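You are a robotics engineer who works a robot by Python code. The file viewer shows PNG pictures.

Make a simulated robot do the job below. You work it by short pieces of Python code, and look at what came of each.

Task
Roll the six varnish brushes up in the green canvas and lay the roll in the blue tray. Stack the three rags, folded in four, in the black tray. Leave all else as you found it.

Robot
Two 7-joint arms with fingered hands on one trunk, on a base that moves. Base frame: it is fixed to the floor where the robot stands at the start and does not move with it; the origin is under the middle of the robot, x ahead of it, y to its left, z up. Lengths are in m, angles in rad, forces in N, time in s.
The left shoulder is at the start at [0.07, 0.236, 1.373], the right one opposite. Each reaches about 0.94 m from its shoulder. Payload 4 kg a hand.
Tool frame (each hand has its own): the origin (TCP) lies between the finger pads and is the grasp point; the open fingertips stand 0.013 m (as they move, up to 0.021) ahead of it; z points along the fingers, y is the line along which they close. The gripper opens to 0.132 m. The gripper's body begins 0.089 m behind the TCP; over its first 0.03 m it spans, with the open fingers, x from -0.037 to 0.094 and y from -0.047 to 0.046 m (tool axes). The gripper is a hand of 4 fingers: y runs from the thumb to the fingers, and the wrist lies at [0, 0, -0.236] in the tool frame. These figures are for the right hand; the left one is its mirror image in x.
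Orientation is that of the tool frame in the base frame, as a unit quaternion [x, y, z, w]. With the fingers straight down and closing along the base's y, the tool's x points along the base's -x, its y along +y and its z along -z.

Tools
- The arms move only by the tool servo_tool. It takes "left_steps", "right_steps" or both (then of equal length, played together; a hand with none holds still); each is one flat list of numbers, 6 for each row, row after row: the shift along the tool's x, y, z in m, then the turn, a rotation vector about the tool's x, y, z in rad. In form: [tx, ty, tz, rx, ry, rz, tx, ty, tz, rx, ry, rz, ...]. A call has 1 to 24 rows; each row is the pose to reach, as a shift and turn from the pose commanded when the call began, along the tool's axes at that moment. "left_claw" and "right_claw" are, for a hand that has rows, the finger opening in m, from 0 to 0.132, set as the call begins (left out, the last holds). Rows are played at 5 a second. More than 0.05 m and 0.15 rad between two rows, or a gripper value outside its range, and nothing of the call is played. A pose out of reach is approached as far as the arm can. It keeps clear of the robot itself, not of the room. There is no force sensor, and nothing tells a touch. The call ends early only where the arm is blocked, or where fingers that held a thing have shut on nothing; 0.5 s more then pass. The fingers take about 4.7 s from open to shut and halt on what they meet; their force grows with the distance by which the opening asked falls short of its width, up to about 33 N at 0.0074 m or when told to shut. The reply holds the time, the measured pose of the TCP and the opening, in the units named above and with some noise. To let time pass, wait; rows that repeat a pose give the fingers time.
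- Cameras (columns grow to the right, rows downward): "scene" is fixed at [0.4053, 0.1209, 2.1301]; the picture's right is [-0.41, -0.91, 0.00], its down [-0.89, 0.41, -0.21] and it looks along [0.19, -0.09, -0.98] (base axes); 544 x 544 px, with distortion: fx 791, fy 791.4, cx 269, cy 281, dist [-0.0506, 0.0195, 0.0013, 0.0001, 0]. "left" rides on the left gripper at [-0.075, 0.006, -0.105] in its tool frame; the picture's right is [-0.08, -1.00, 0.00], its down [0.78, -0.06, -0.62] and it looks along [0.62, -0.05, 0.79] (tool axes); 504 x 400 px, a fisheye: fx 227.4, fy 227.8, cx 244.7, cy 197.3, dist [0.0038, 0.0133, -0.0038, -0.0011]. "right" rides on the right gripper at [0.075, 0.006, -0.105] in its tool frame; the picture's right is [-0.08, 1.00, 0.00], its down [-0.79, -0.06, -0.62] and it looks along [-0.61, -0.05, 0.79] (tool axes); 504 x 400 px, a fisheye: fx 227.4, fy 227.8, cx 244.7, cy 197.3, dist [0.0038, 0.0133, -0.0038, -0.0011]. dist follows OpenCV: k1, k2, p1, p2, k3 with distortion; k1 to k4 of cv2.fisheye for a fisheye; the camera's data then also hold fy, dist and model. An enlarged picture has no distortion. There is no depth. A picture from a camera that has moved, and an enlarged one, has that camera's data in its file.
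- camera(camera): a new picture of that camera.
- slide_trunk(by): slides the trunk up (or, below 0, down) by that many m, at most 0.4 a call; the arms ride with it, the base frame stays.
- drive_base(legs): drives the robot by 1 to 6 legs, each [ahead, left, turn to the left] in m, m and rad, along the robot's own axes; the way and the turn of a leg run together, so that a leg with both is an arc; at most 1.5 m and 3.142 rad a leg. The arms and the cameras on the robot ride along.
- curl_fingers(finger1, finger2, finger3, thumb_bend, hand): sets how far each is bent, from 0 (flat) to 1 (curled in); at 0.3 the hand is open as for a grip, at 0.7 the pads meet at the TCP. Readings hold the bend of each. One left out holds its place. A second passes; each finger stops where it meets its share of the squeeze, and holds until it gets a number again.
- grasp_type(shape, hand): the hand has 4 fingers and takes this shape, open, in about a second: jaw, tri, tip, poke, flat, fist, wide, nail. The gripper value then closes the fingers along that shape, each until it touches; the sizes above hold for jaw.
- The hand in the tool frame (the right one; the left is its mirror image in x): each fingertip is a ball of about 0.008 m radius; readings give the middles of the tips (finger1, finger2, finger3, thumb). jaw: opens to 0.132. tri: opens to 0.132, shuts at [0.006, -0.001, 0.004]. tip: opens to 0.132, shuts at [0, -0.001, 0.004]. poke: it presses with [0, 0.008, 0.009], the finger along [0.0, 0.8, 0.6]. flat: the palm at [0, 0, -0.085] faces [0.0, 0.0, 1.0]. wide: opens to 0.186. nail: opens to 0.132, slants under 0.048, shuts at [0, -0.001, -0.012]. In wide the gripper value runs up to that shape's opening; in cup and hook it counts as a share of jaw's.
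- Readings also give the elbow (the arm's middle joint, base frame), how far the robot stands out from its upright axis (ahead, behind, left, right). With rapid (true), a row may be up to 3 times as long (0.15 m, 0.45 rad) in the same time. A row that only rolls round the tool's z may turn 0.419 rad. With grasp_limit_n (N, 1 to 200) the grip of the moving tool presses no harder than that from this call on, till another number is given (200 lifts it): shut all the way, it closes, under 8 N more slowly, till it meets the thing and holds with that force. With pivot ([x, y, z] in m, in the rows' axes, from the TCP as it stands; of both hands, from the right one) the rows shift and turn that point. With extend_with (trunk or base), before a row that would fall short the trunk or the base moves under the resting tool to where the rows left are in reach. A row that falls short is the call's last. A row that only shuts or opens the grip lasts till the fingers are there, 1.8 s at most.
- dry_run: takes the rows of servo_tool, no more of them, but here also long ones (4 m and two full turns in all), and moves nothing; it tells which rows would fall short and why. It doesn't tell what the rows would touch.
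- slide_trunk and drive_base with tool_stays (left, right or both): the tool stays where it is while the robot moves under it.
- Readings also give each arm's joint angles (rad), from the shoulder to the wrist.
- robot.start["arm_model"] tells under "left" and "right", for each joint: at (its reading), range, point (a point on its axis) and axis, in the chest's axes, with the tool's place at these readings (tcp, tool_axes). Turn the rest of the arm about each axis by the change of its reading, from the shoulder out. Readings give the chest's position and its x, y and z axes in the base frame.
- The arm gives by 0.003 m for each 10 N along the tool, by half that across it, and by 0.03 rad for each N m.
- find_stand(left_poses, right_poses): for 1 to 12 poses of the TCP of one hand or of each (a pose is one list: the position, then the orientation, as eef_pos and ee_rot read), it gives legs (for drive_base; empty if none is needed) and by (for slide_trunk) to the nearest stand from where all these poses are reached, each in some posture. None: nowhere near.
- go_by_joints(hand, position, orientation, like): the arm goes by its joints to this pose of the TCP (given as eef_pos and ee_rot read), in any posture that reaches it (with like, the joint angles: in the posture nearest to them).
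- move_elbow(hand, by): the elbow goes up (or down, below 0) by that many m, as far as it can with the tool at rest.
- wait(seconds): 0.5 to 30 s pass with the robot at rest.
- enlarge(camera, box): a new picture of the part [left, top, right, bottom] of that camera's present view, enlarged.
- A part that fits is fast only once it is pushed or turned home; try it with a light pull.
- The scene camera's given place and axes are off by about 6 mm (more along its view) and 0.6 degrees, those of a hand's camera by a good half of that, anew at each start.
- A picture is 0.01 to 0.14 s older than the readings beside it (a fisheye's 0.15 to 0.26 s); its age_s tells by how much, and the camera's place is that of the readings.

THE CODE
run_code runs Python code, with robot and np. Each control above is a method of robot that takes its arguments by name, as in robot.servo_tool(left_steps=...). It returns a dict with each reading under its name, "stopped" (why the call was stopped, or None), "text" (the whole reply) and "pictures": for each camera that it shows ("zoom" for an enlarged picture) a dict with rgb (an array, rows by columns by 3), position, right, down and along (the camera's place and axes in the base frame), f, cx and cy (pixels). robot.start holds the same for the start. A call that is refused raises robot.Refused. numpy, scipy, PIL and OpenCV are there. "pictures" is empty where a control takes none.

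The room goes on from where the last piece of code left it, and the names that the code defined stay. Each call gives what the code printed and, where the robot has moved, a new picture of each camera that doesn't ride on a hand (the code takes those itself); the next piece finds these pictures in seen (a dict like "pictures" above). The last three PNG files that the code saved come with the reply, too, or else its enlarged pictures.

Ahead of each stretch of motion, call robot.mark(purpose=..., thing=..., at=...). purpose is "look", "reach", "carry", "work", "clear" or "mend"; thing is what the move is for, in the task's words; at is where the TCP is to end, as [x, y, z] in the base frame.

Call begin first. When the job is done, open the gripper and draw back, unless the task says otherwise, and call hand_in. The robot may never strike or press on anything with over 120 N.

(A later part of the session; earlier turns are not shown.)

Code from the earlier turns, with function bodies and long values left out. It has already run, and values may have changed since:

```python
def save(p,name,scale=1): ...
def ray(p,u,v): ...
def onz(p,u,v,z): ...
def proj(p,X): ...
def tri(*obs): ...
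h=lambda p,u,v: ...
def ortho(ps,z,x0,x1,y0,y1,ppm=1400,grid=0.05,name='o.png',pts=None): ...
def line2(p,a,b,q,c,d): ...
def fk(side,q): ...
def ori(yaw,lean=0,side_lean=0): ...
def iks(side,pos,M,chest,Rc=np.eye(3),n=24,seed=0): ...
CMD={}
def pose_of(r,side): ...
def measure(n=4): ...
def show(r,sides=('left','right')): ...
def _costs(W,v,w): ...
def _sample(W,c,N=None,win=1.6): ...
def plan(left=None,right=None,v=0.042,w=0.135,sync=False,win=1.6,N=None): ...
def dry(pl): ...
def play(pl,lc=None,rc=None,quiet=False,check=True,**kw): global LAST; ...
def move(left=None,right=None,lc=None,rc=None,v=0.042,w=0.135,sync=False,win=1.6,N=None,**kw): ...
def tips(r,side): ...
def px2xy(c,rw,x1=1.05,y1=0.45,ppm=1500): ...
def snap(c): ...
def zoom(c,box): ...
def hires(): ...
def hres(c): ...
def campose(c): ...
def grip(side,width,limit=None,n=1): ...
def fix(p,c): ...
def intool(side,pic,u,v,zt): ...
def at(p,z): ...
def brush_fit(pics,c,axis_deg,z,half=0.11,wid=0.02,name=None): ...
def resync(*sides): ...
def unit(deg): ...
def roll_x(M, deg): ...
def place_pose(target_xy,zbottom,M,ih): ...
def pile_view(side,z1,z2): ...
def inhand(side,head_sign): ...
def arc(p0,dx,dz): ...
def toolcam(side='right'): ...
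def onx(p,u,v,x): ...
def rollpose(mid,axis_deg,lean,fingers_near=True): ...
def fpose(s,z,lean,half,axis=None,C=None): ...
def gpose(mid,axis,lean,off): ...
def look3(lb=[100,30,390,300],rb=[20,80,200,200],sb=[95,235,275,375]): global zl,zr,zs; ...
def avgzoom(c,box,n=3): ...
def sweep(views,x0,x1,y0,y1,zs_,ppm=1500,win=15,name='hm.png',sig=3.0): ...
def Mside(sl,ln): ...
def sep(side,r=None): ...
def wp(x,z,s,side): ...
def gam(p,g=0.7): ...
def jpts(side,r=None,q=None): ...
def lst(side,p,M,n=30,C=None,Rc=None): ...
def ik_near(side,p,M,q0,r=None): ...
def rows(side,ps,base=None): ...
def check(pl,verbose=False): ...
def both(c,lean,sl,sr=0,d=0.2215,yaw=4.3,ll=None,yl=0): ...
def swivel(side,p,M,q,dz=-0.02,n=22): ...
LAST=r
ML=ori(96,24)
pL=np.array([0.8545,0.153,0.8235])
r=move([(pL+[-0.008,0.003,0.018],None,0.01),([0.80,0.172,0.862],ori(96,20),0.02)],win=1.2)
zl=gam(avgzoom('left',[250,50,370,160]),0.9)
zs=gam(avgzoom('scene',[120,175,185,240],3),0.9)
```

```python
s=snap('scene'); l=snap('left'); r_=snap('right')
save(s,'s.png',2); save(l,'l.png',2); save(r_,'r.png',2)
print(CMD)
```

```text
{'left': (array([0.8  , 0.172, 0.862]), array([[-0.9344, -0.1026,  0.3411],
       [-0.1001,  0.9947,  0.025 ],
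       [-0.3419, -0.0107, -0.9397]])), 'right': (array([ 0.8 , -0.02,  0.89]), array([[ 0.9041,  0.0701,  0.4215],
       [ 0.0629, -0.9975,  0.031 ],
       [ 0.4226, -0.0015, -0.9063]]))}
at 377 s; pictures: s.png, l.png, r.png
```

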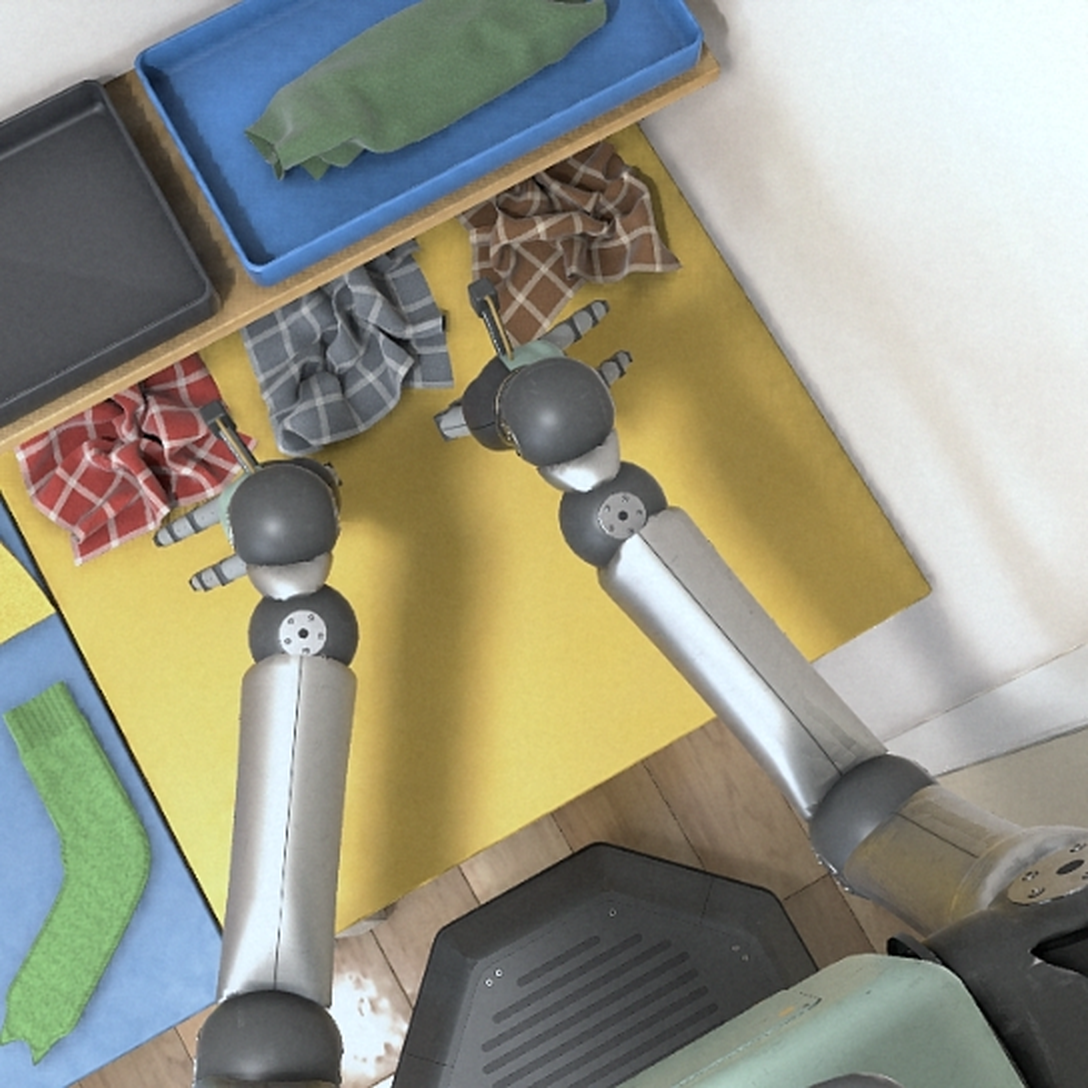

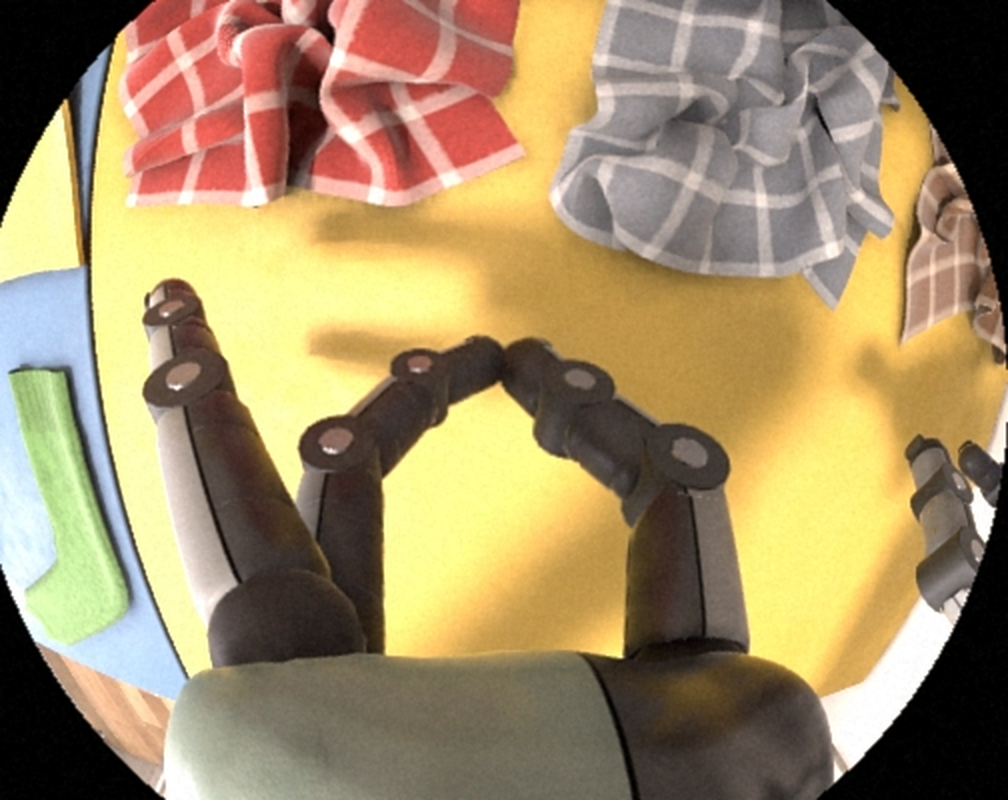

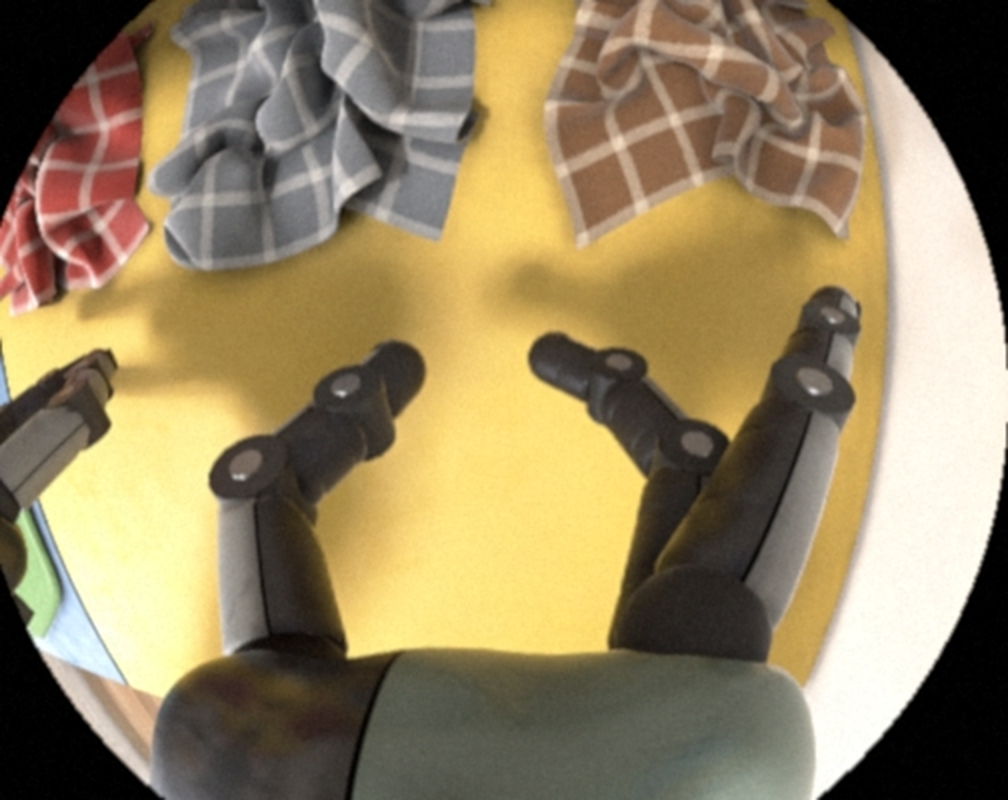

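```python
zl=avgzoom('left',[255,45,375,165],3); save(gam(zl,0.8) if False else zl,'zl.png',2)
zr=avgzoom('right',[55,35,175,155],3); save(zr,'zr.png',2)
hs=hires()
ortho(hs,0.81,0.78,0.98,-0.08,0.24,ppm=3200,grid=0.02,name='o.png')
print(zl['rgb'].shape)
```

```text
(504, 504, 3)
at 377 s; pictures: zl.png, zr.png, o.png
```

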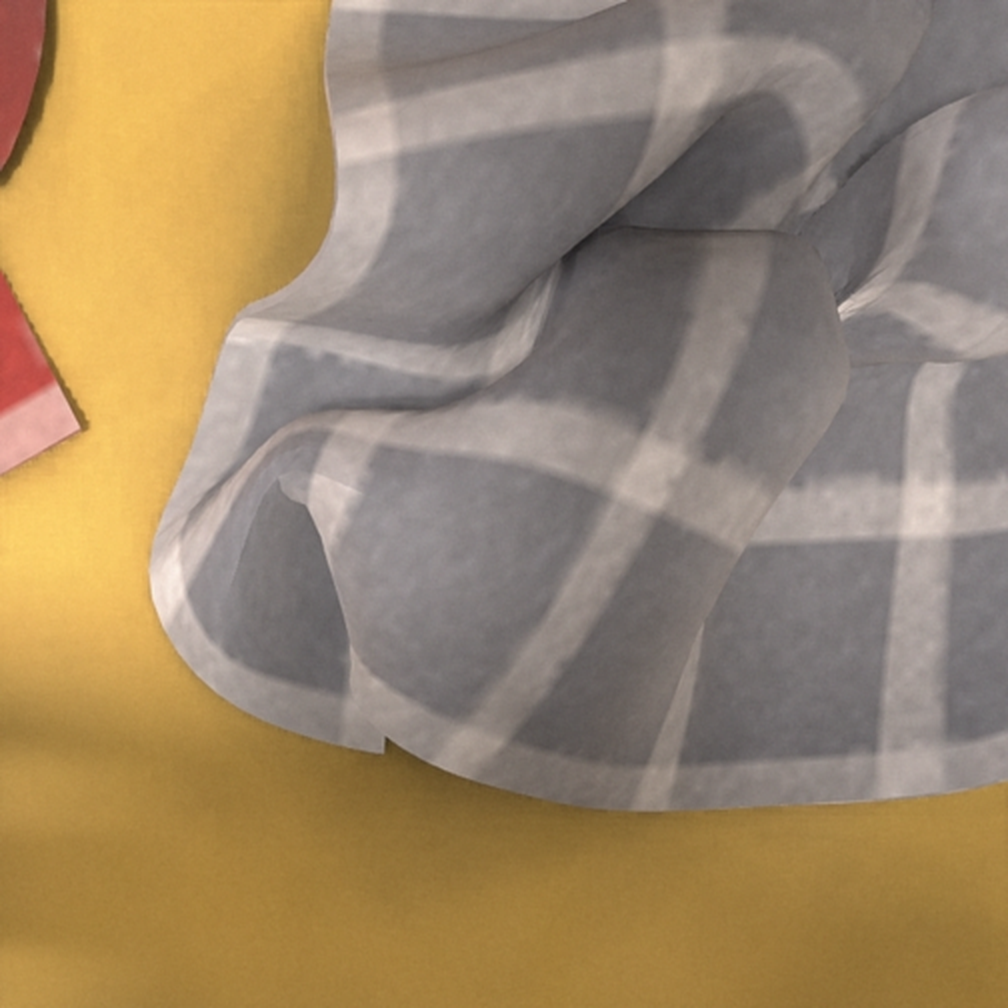

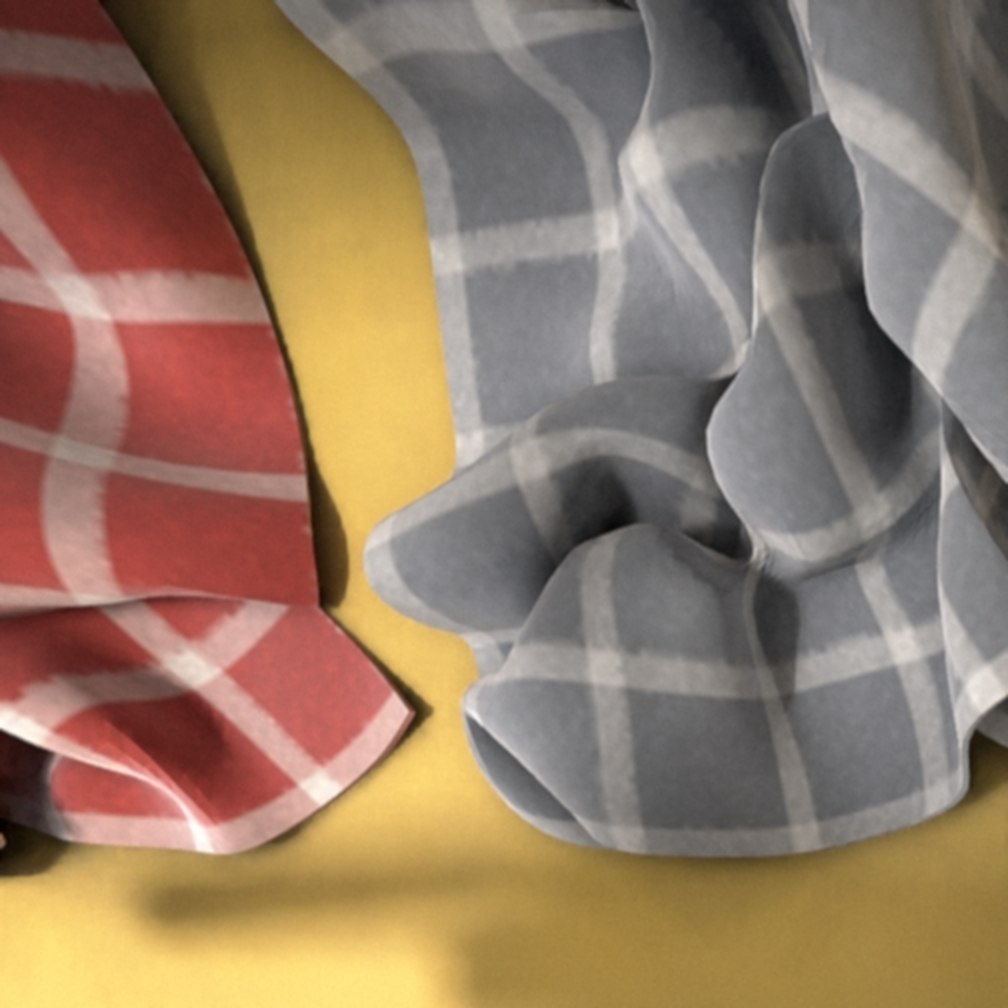

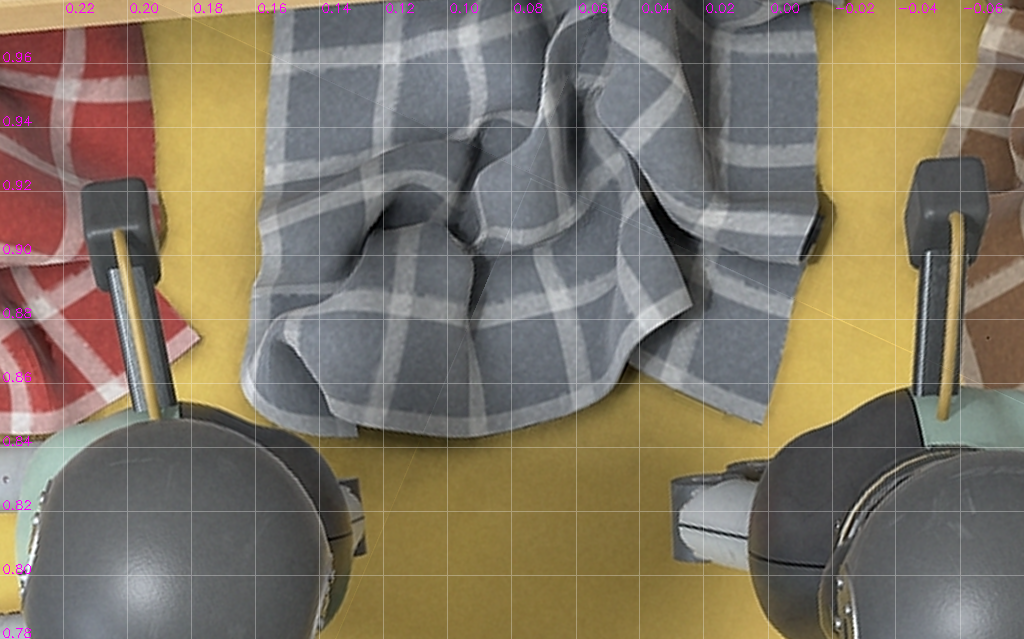

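```python
print(np.round(LAST['left_fingertips'],3))
for nm,(u,v) in dict(corner=(385,752),wall=(152,570),apex=(285,485),arch=(355,660)).items():
    print(nm,[onz(zl,u/2,v/2,z).round(3) for z in (0.803,0.815,0.828)])
pl=plan(left=[((0.835,0.156,0.856),ori(95,23),0.012),((0.854,0.150,0.835),ori(94,24),0.012),((0.856,0.150,0.8115),ori(94,24),0.010)])
print(len(pl['left'])); check(pl,False); print(dry(pl))
```

```text
[[-0.023  0.096 -0.006]
 [-0.     0.006  0.005]
 [ 0.023  0.09  -0.004]
 [ 0.    -0.008  0.003]]
corner [array([0.846, 0.123, 0.803]), array([0.845, 0.127, 0.815]), array([0.844, 0.131, 0.828])]
wall [array([0.862, 0.159, 0.803]), array([0.86 , 0.16 , 0.815]), array([0.858, 0.162, 0.828])]
apex [array([0.875, 0.144, 0.803]), array([0.872, 0.147, 0.815]), array([0.869, 0.149, 0.828])]
arch [array([0.856, 0.13 , 0.803]), array([0.855, 0.133, 0.815]), array([0.853, 0.137, 0.828])]
10
every row is in reach
left fingertips at the last pose, as now bent (base frame): [[0.868, 0.247, 0.827], [0.858, 0.156, 0.807], [0.827, 0.238, 0.806], [0.858, 0.142, 0.809]]
at 377 s; pictures: scene
```

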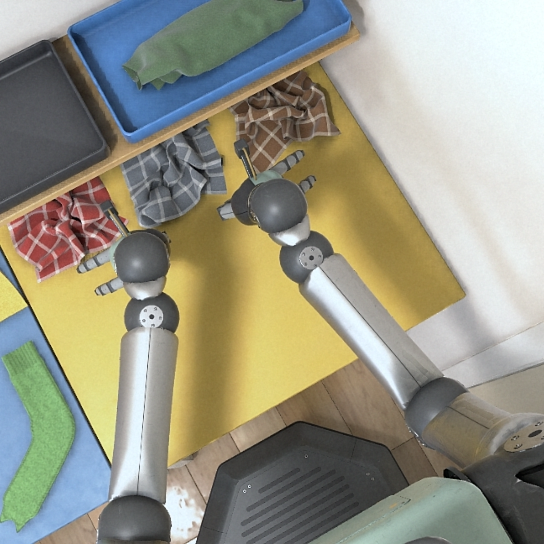

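```python
pl=plan(left=[((0.835,0.156,0.856),ori(95,19),0.014),((0.853,0.150,0.838),ori(94,18),0.012),((0.856,0.150,0.8115),ori(94,18),0.009)])
print(len(pl['left'])); print(check(pl,True)); print(dry(pl))
```

```text
10
left [0.804 0.17  0.861] [ 0.41 -0.09 -0.56  1.29  0.24 -1.4   1.92] [0.4  0.31 1.07] 0.0
left [0.826 0.16  0.858] [ 0.49 -0.14 -0.53  1.16  0.22 -1.35  1.92] [0.42 0.3  1.08] 0.0
left [0.845 0.153 0.846] [ 0.56 -0.19 -0.49  0.99  0.18 -1.29  1.92] [0.44 0.28 1.1 ] 0.0
left [0.854 0.15  0.83 ] [ 0.6  -0.22 -0.47  0.86  0.16 -1.22  1.93] [0.45 0.28 1.11] 0.0
left [0.856 0.15  0.814] [ 0.62 -0.23 -0.46  0.78  0.15 -1.16  1.93] [0.46 0.27 1.12] 0.0
left [0.856 0.15  0.812] [ 0.63 -0.23 -0.45  0.77  0.15 -1.15  1.93] [0.46 0.27 1.12] 0.0
{'left': (np.float64(0.0), np.float64(0.17), np.float64(0.27))}
every row is in reach
left fingertips at the last pose, as now bent (base frame): [[0.869, 0.247, 0.825], [0.858, 0.156, 0.807], [0.827, 0.238, 0.808], [0.858, 0.142, 0.809]]
at 377 s; pictures: scene
```

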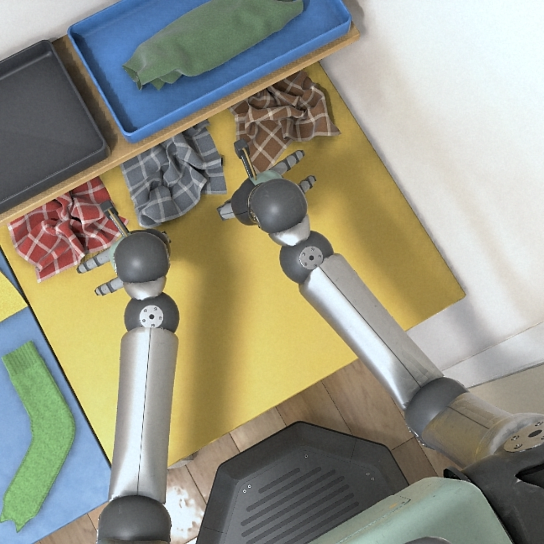

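```python
robot.mark(purpose='reach',thing='grey rag, left corner',at=[0.856,0.150,0.8115])
r=play(pl,lc=0.034,grasp_limit_n=20)
print(tips(r,'left').round(3))
l=snap('left'); save(zoom('left',[175,105,335,235]),'l1.png',2)
r=play({'left':[CMD['left']]*7},lc=0.0,check=False)
print(sep('left'),tips(r,'left').round(3))
save(zoom('left',[175,105,335,235]),'l2.png',2)
save(zoom('right',[20,20,200,200]),'r2.png',2)
```

```text
t 379.3 stopped None
  left [0.8566, 0.1487, 0.8147] err mm [ 0.6 -1.3  3.2] rot 0.011 w 0.0358 elbow [0.4521, 0.272, 1.114] q [0.609, -0.232, -0.457, 0.806, 0.178, -1.159, 1.913]
[[0.866 0.253 0.833]
 [0.856 0.174 0.809]
 [0.823 0.249 0.819]
 [0.859 0.123 0.812]]
t 383.6 stopped None
  left [0.8571, 0.1481, 0.8154] err mm [ 1.1 -1.9  3.9] rot 0.009 w 0.0 elbow [0.4528, 0.271, 1.1151] q [0.613, -0.234, -0.463, 0.803, 0.182, -1.161, 1.915]
0.0107 [[0.874 0.229 0.819]
 [0.858 0.151 0.81 ]
 [0.83  0.227 0.806]
 [0.859 0.141 0.813]]
at 384 s; pictures: scene, l1.png, l2.png, r2.png
```

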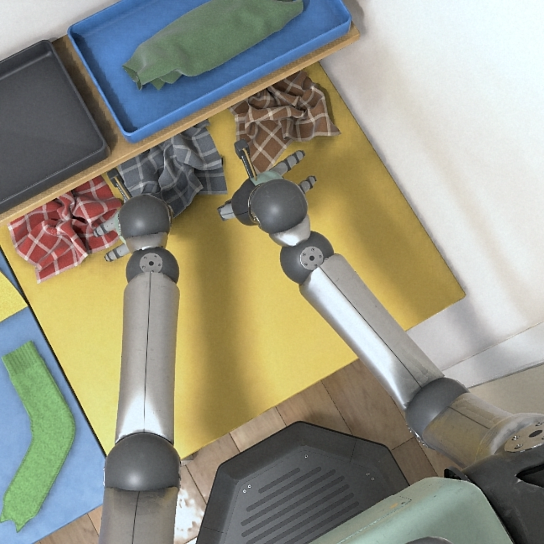

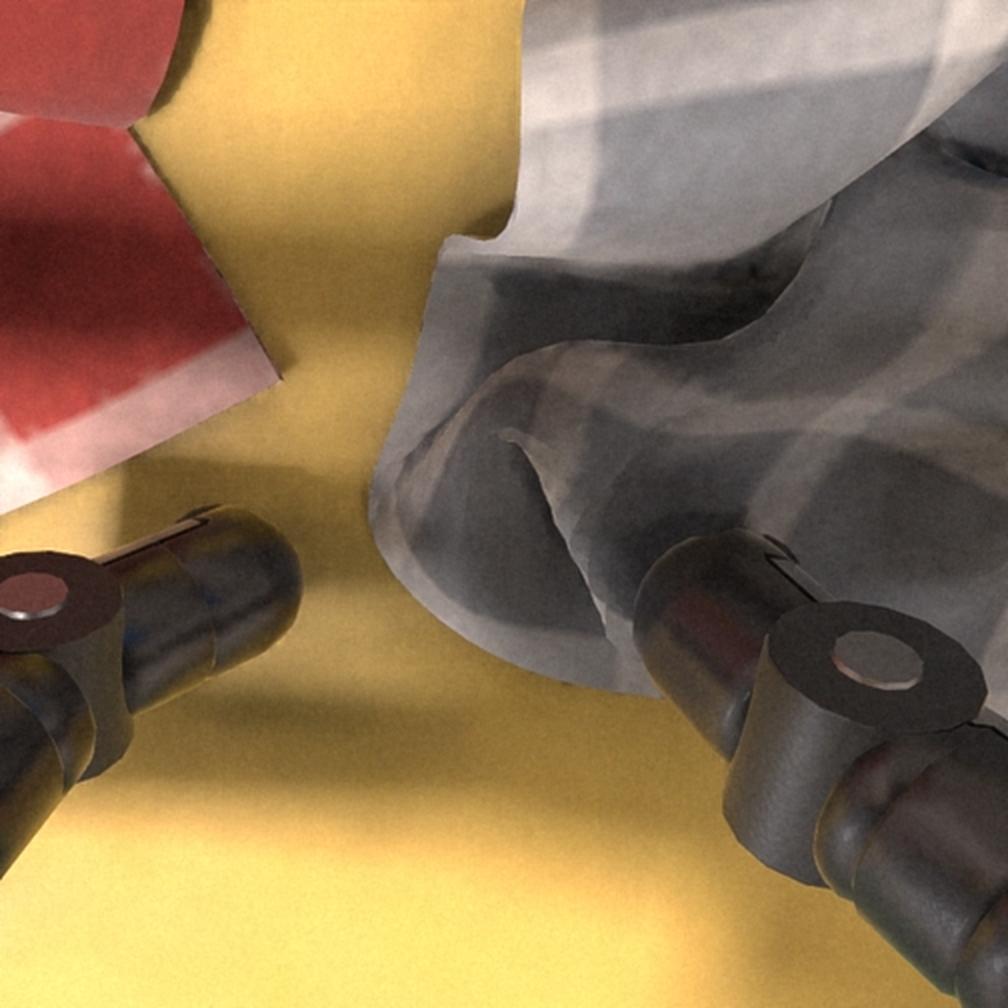

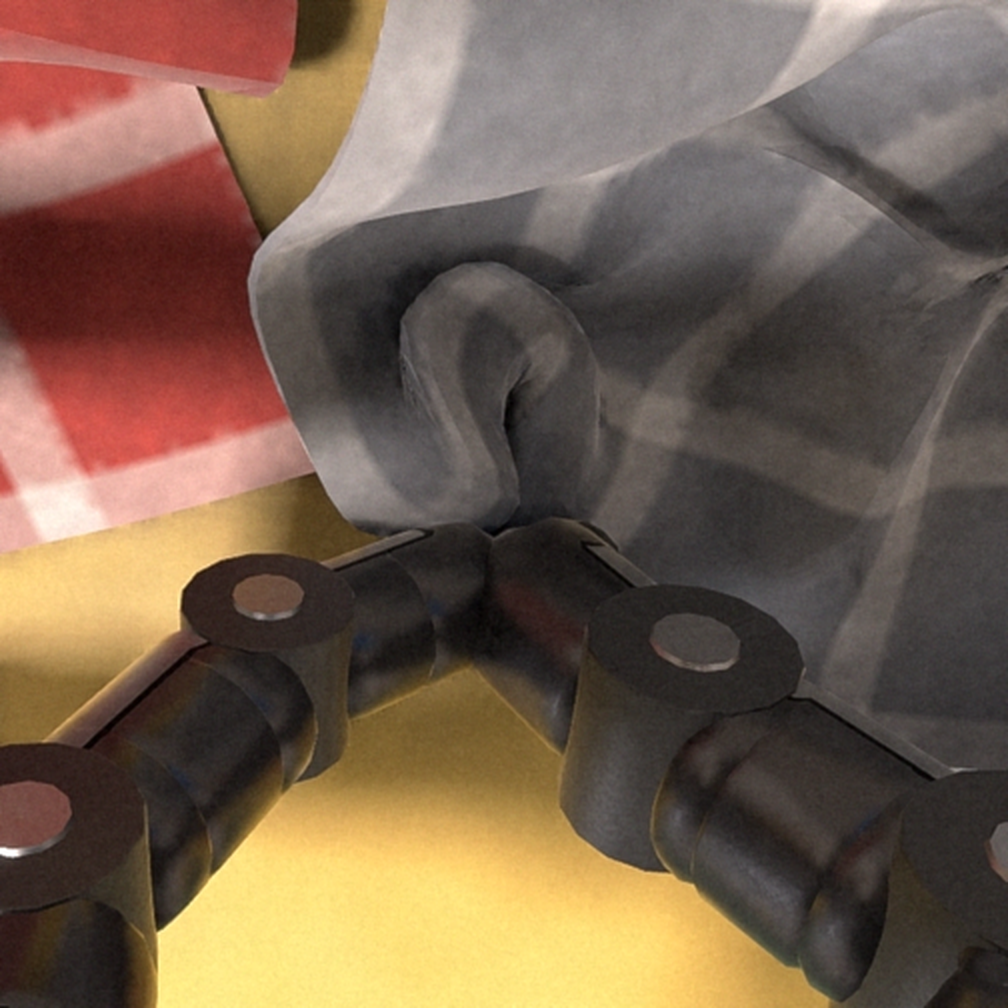

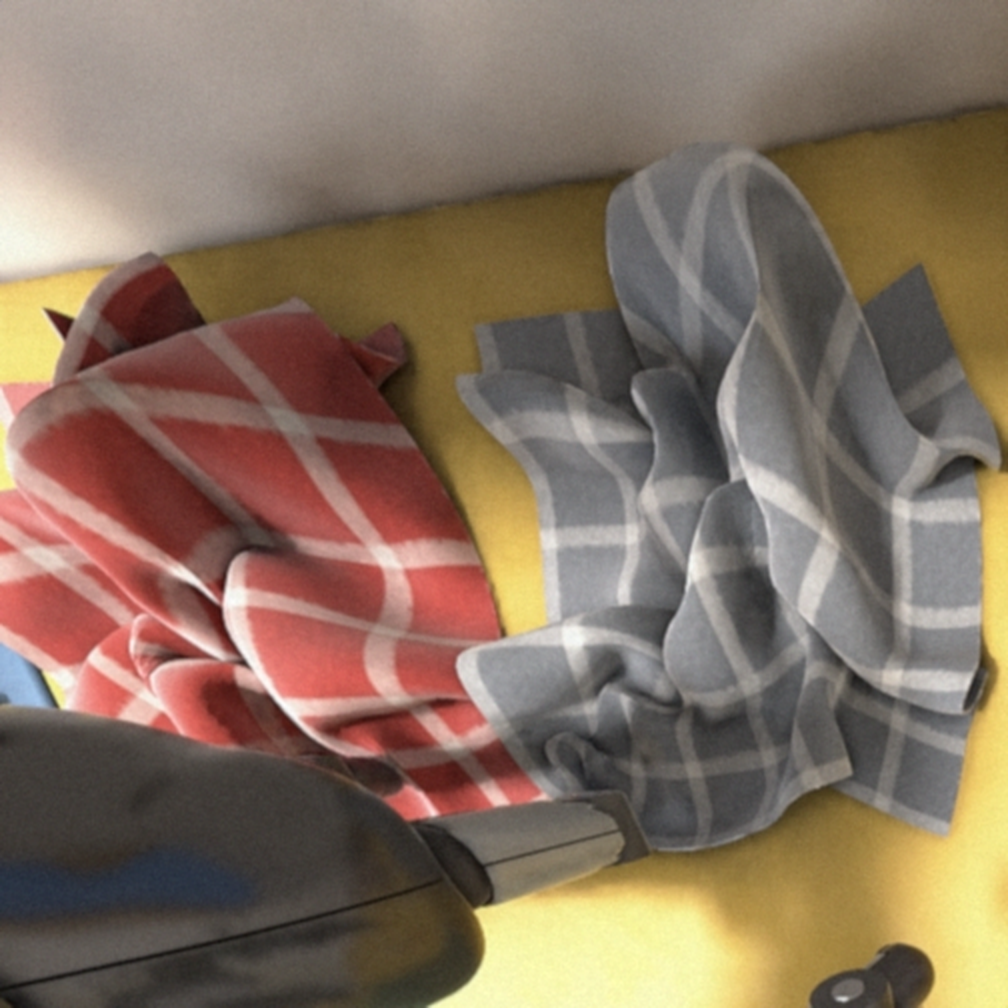

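```python
z=avgzoom('left',[215,140,295,220],4); save(gam(z,0.6),'l2.png',2)
print(LAST['text'])
hs=hires(); ortho(hs,0.81,0.76,1.0,-0.08,0.40,ppm=2200,grid=0.02,name='o.png')
z=avgzoom('right',[90,120,170,200],4); save(gam(z,0.7),'r2.png',2)
```

```text
clock: 383.6
left_eef_pos: [0.8571, 0.1481, 0.8154]
left_ee_rot: [-0.037, 0.986, 0.007, 0.16]
left_width: 0.0
left_shape: tip
left_bend: [0.25, 0.72, 0.23, 0.7]
left_fingertips: [[-0.0233, 0.0793, 0.0039], [0.0004, 0.0027, 0.0055], [0.023, 0.0806, 0.0023], [-0.0004, -0.0077, 0.0029]]
left_joint angles: [0.613, -0.234, -0.463, 0.803, 0.182, -1.161, 1.915]
left_elbow: [0.4528, 0.271, 1.1151]
right_eef_pos: [0.8009, -0.0217, 0.8894]
right_ee_rot: [0.975, 0.033, 0.218, -0.007]
right_width: 0.0305
right_shape: tip
right_bend: [0.01, 0.61, 0.02, 0.61]
right_fingertips: [[0.0227, 0.1024, -0.0122], [0.0001, 0.0234, 0.0053], [-0.0229, 0.1019, -0.0123], [-0.0004, -0.0253, 0.0037]]
right_joint angles: [0.176, 0.033, -0.223, 1.686, 0.19, -1.415, 1.611]
right_elbow: [0.357, -0.1189, 1.0359]
left joints allow a turn about the tool's z of: [6.283, 0.0]
trunk travel left (down, up): [-0.851, 0.089]
robot x, y, heading: [0.1815, 0.1121, 0.073]
stands out: [0.74, 0.29, 0.3, 0.3]
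chest position: [0.1827, 0.1084, 1.3722]
chest axes: [[0.9973, 0.074, -0.0027], [-0.074, 0.9973, 0.0007], [0.0027, -0.0005, 1.0]]
at 384 s; pictures: l2.png, o.png, r2.png
```

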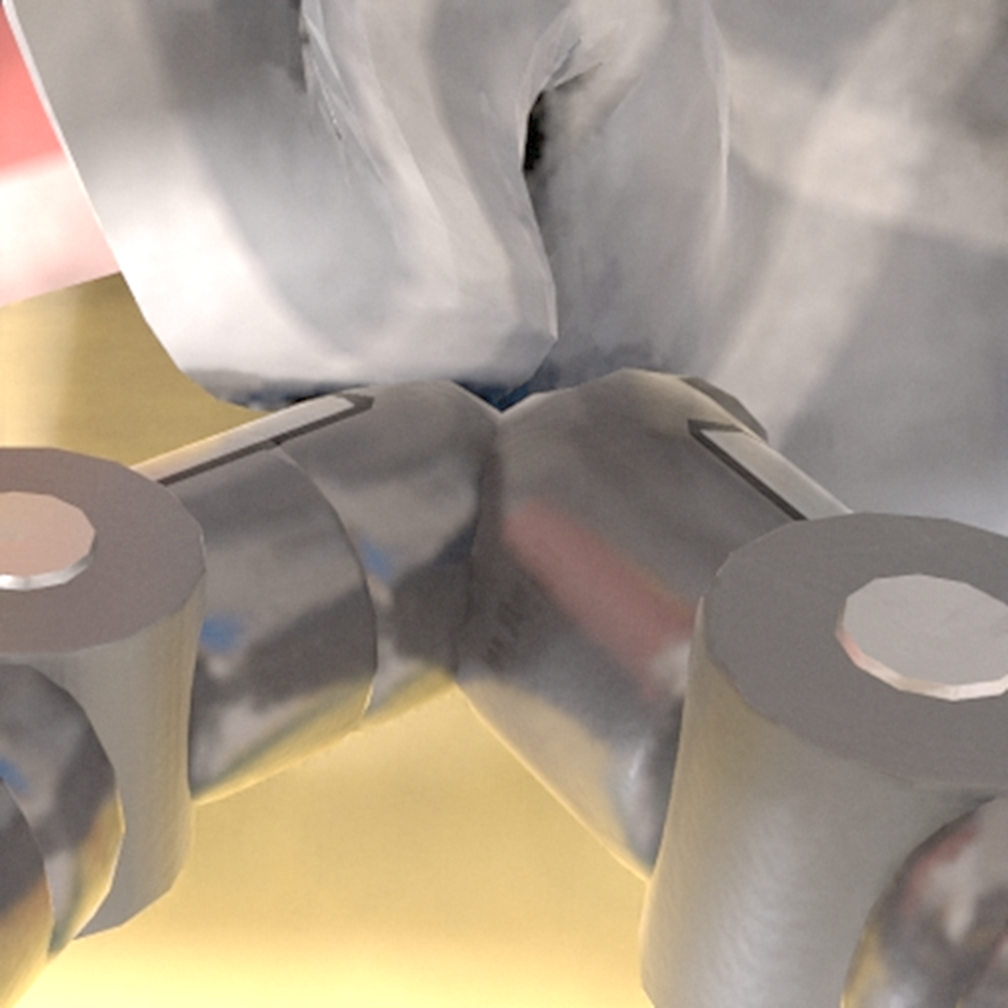

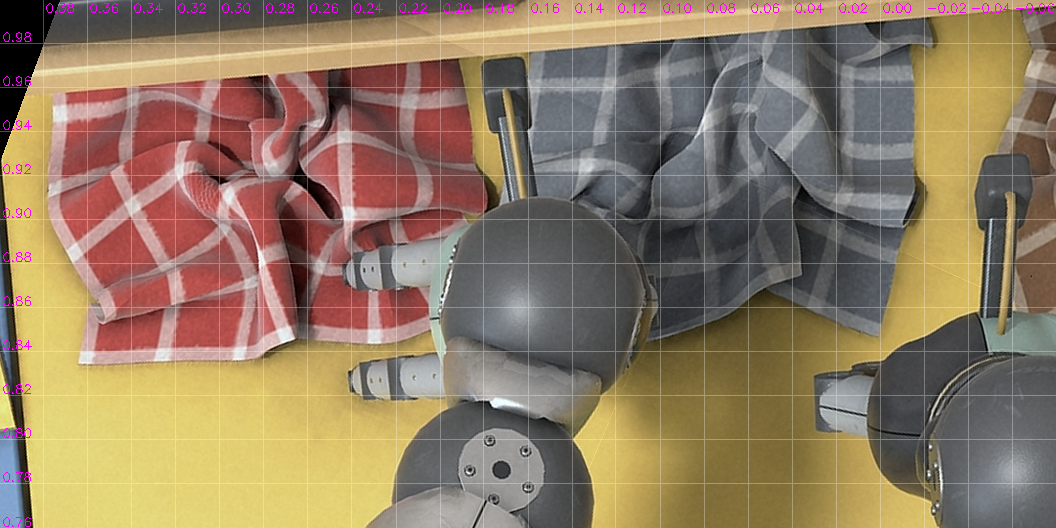

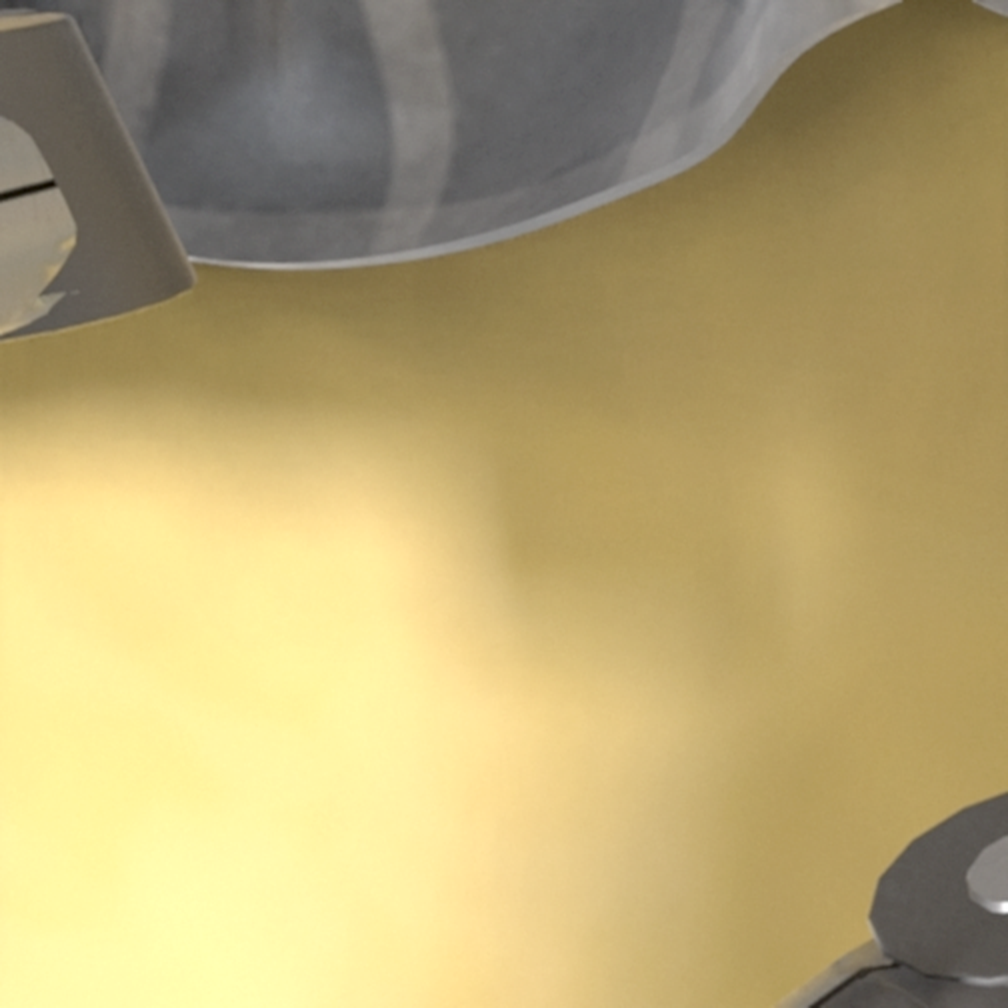

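```python
robot.mark(purpose='mend',thing='grey rag, left corner',at=[0.862,0.145,0.852])
r=move(left=[((0.856,0.150,0.818),None,0.003),((0.860,0.146,0.855),ori(94,19),0.012)],lc=0.04)
zl=avgzoom('left',[150,70,350,230],2); save(zl,'l2.png',2)
zr=avgzoom('right',[20,20,200,200],2); save(zr,'r2.png',2)
print(tips(r,'left').round(3))
```

```text
t 386.1 stopped None
  left [0.8602, 0.146, 0.8554] err mm [0.2 0.  0.4] rot 0.006 w 0.0367 elbow [0.4511, 0.2801, 1.11] q [0.602, -0.204, -0.499, 0.951, 0.168, -1.285, 1.946]
[[0.872 0.246 0.871]
 [0.86  0.172 0.851]
 [0.827 0.246 0.86 ]
 [0.864 0.118 0.851]]
at 386 s; pictures: scene, l2.png, r2.png
```

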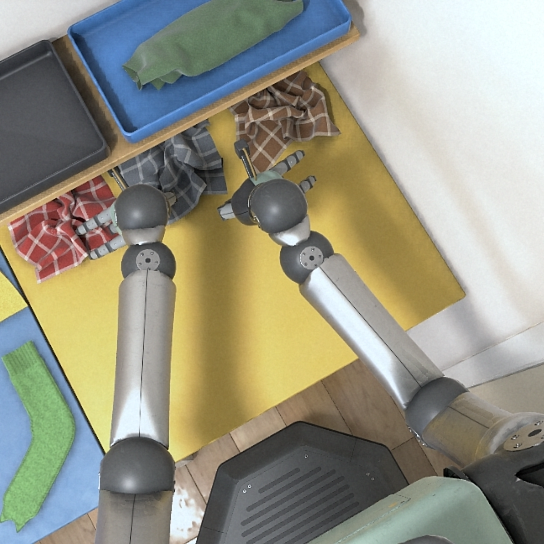

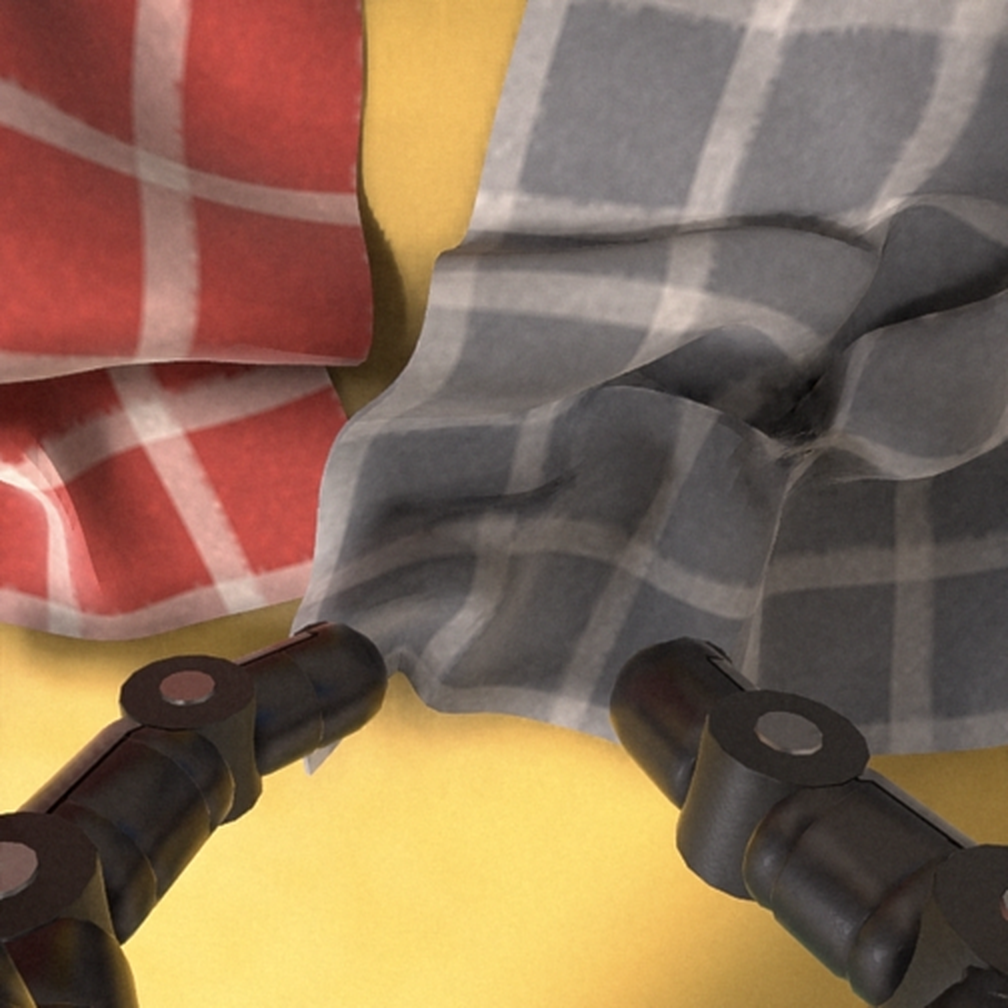

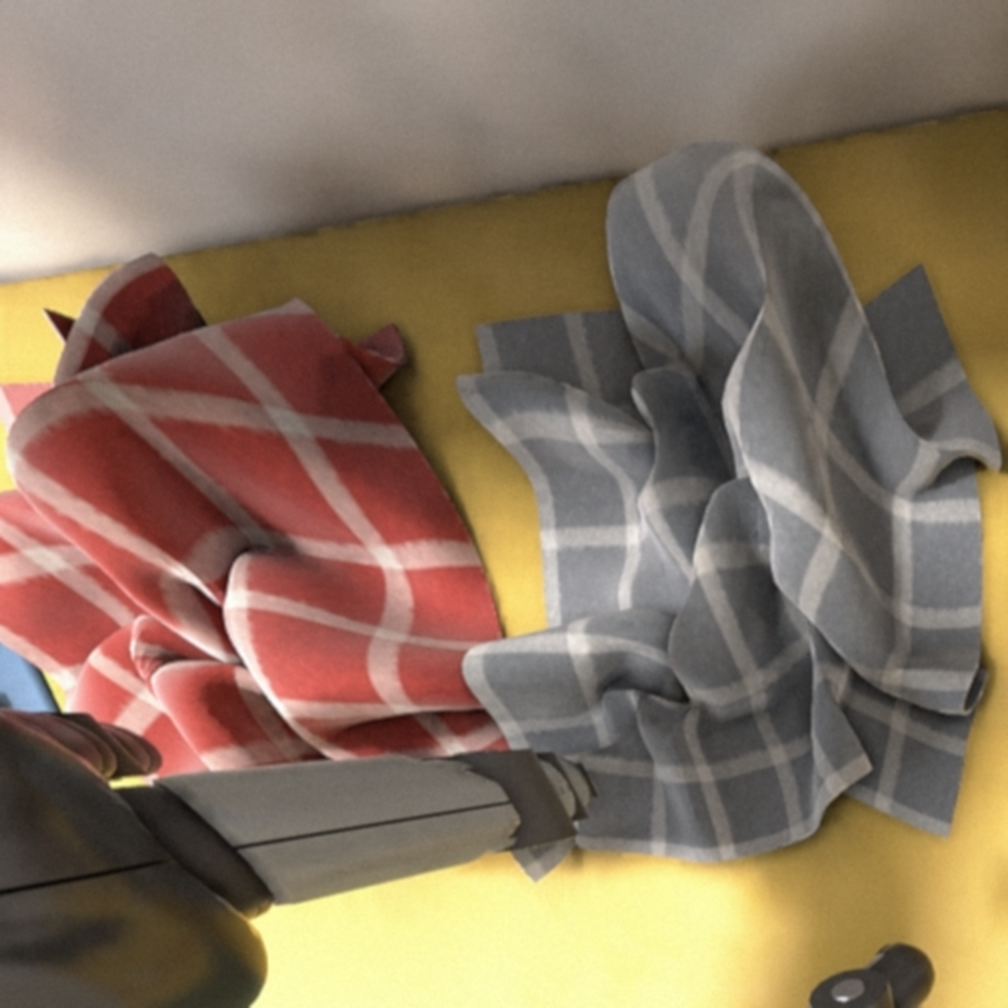

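```python
print('corner',tri(h(zl,312,772),h(zr,540,882)))
print('edge st2',tri(h(zl,565,728),h(zr,660,851)))
print('cross',tri(h(zl,490,530),h(zr,600,775)))
print('cross2',tri(h(zl,640,550),h(zr,660,770)))
ortho([snap('left'),zl],0.805,0.79,0.93,0.07,0.24,ppm=6000,grid=0.01,name='o.png')
```

```text
corner (array([0.8311, 0.1745, 0.8175]), [0.0019, 0.0019])
edge st2 (array([0.8439, 0.1278, 0.8072]), [0.001, 0.001])
cross (array([0.877 , 0.1485, 0.8071]), [0.0028, 0.0028])
cross2 (array([0.8781, 0.1211, 0.8083]), [0.0023, 0.0023])
at 386 s; pictures: o.png
```

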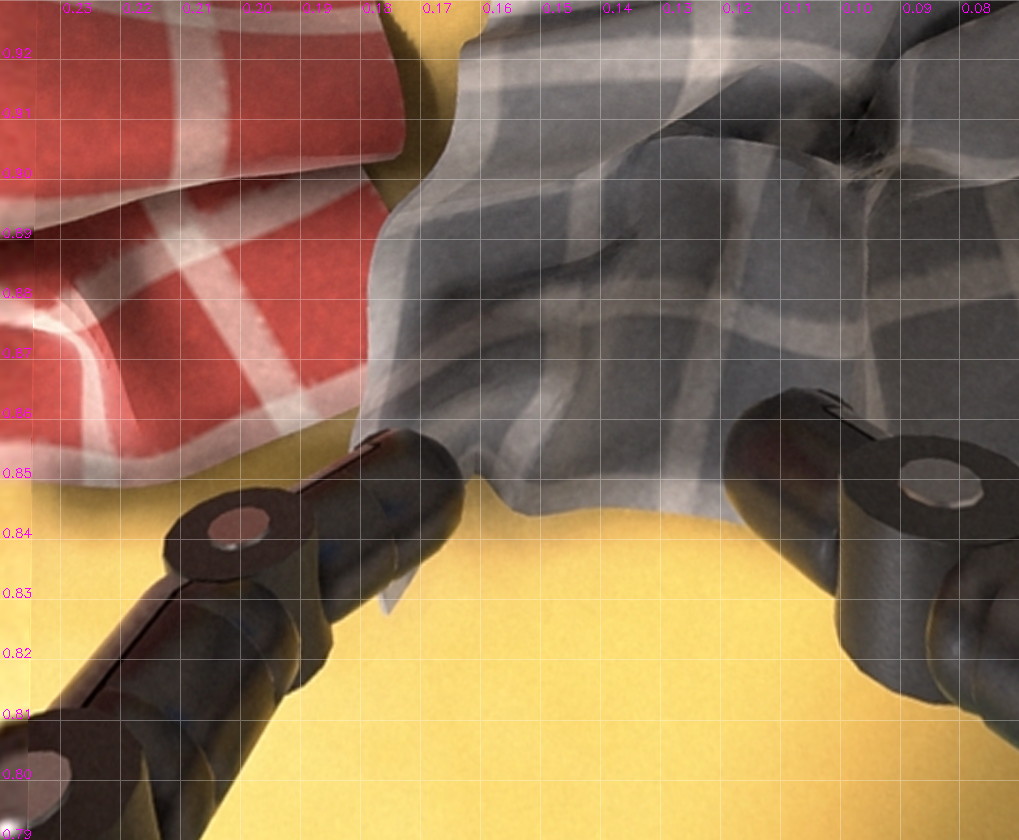

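```python
robot.mark(purpose='reach',thing='grey rag, left corner',at=[0.861,0.141,0.8115])
r=move(left=[((0.861,0.141,0.828),ori(98,17),0.014),((0.861,0.141,0.8115),ori(98,17),0.008)])
print(tips(r,'left').round(3))
save(zoom('left',[175,105,335,235]),'l1.png',2)
```

```text
t 387.9 stopped None
  left [0.8621, 0.1406, 0.8144] err mm [ 1.1 -0.4  2.9] rot 0.010 w 0.0403 elbow [0.4661, 0.2681, 1.1269] q [0.667, -0.246, -0.473, 0.719, 0.112, -1.148, 2.063]
[[0.865 0.245 0.831]
 [0.86  0.168 0.809]
 [0.822 0.238 0.817]
 [0.867 0.112 0.811]]
at 388 s; pictures: scene, l1.png
```

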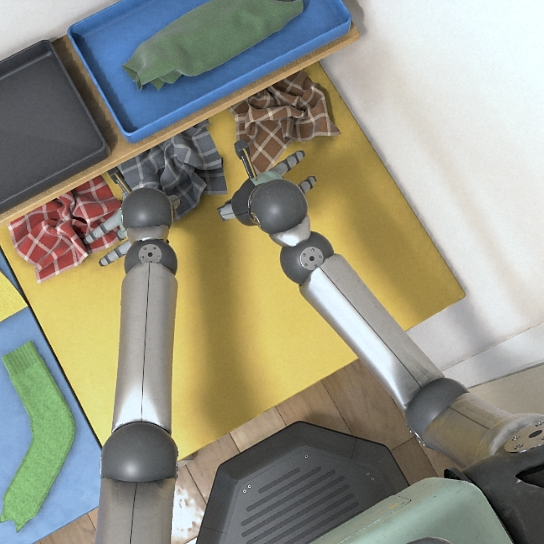

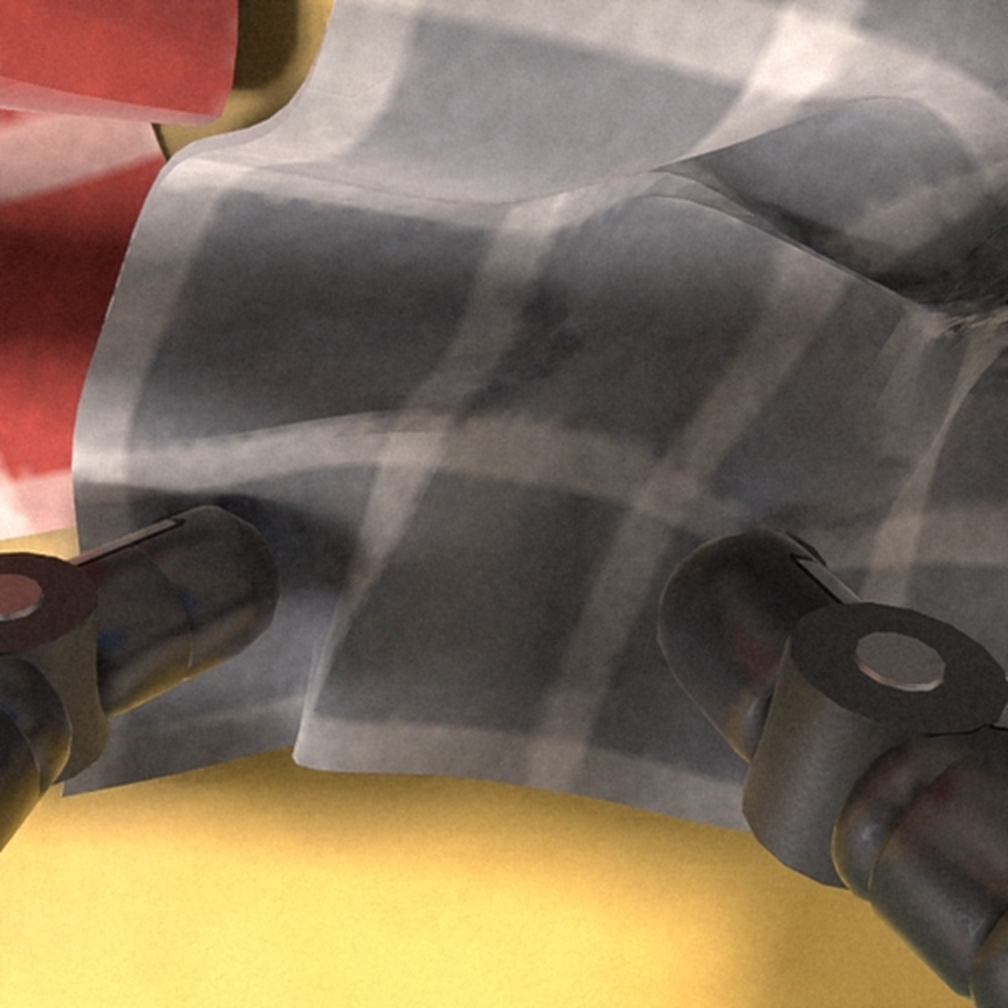

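```python
r=play({'left':[CMD['left']]*7},lc=0.0,check=False)
print(sep('left'),tips(r,'left').round(3),r['left_bend'])
save(zoom('left',[175,105,335,235]),'l2.png',2)
```

```text
t 391.7 stopped None
  left [0.8628, 0.1405, 0.8157] err mm [ 1.8 -0.5  4.2] rot 0.010 w 0.0 elbow [0.4659, 0.268, 1.1278] q [0.668, -0.246, -0.473, 0.717, 0.112, -1.15, 2.063]
0.0173 [[0.872 0.231 0.822]
 [0.863 0.152 0.81 ]
 [0.83  0.219 0.807]
 [0.865 0.134 0.811]] [0.15, 0.68, 0.23, 0.7]
at 392 s; pictures: scene, l2.png
```

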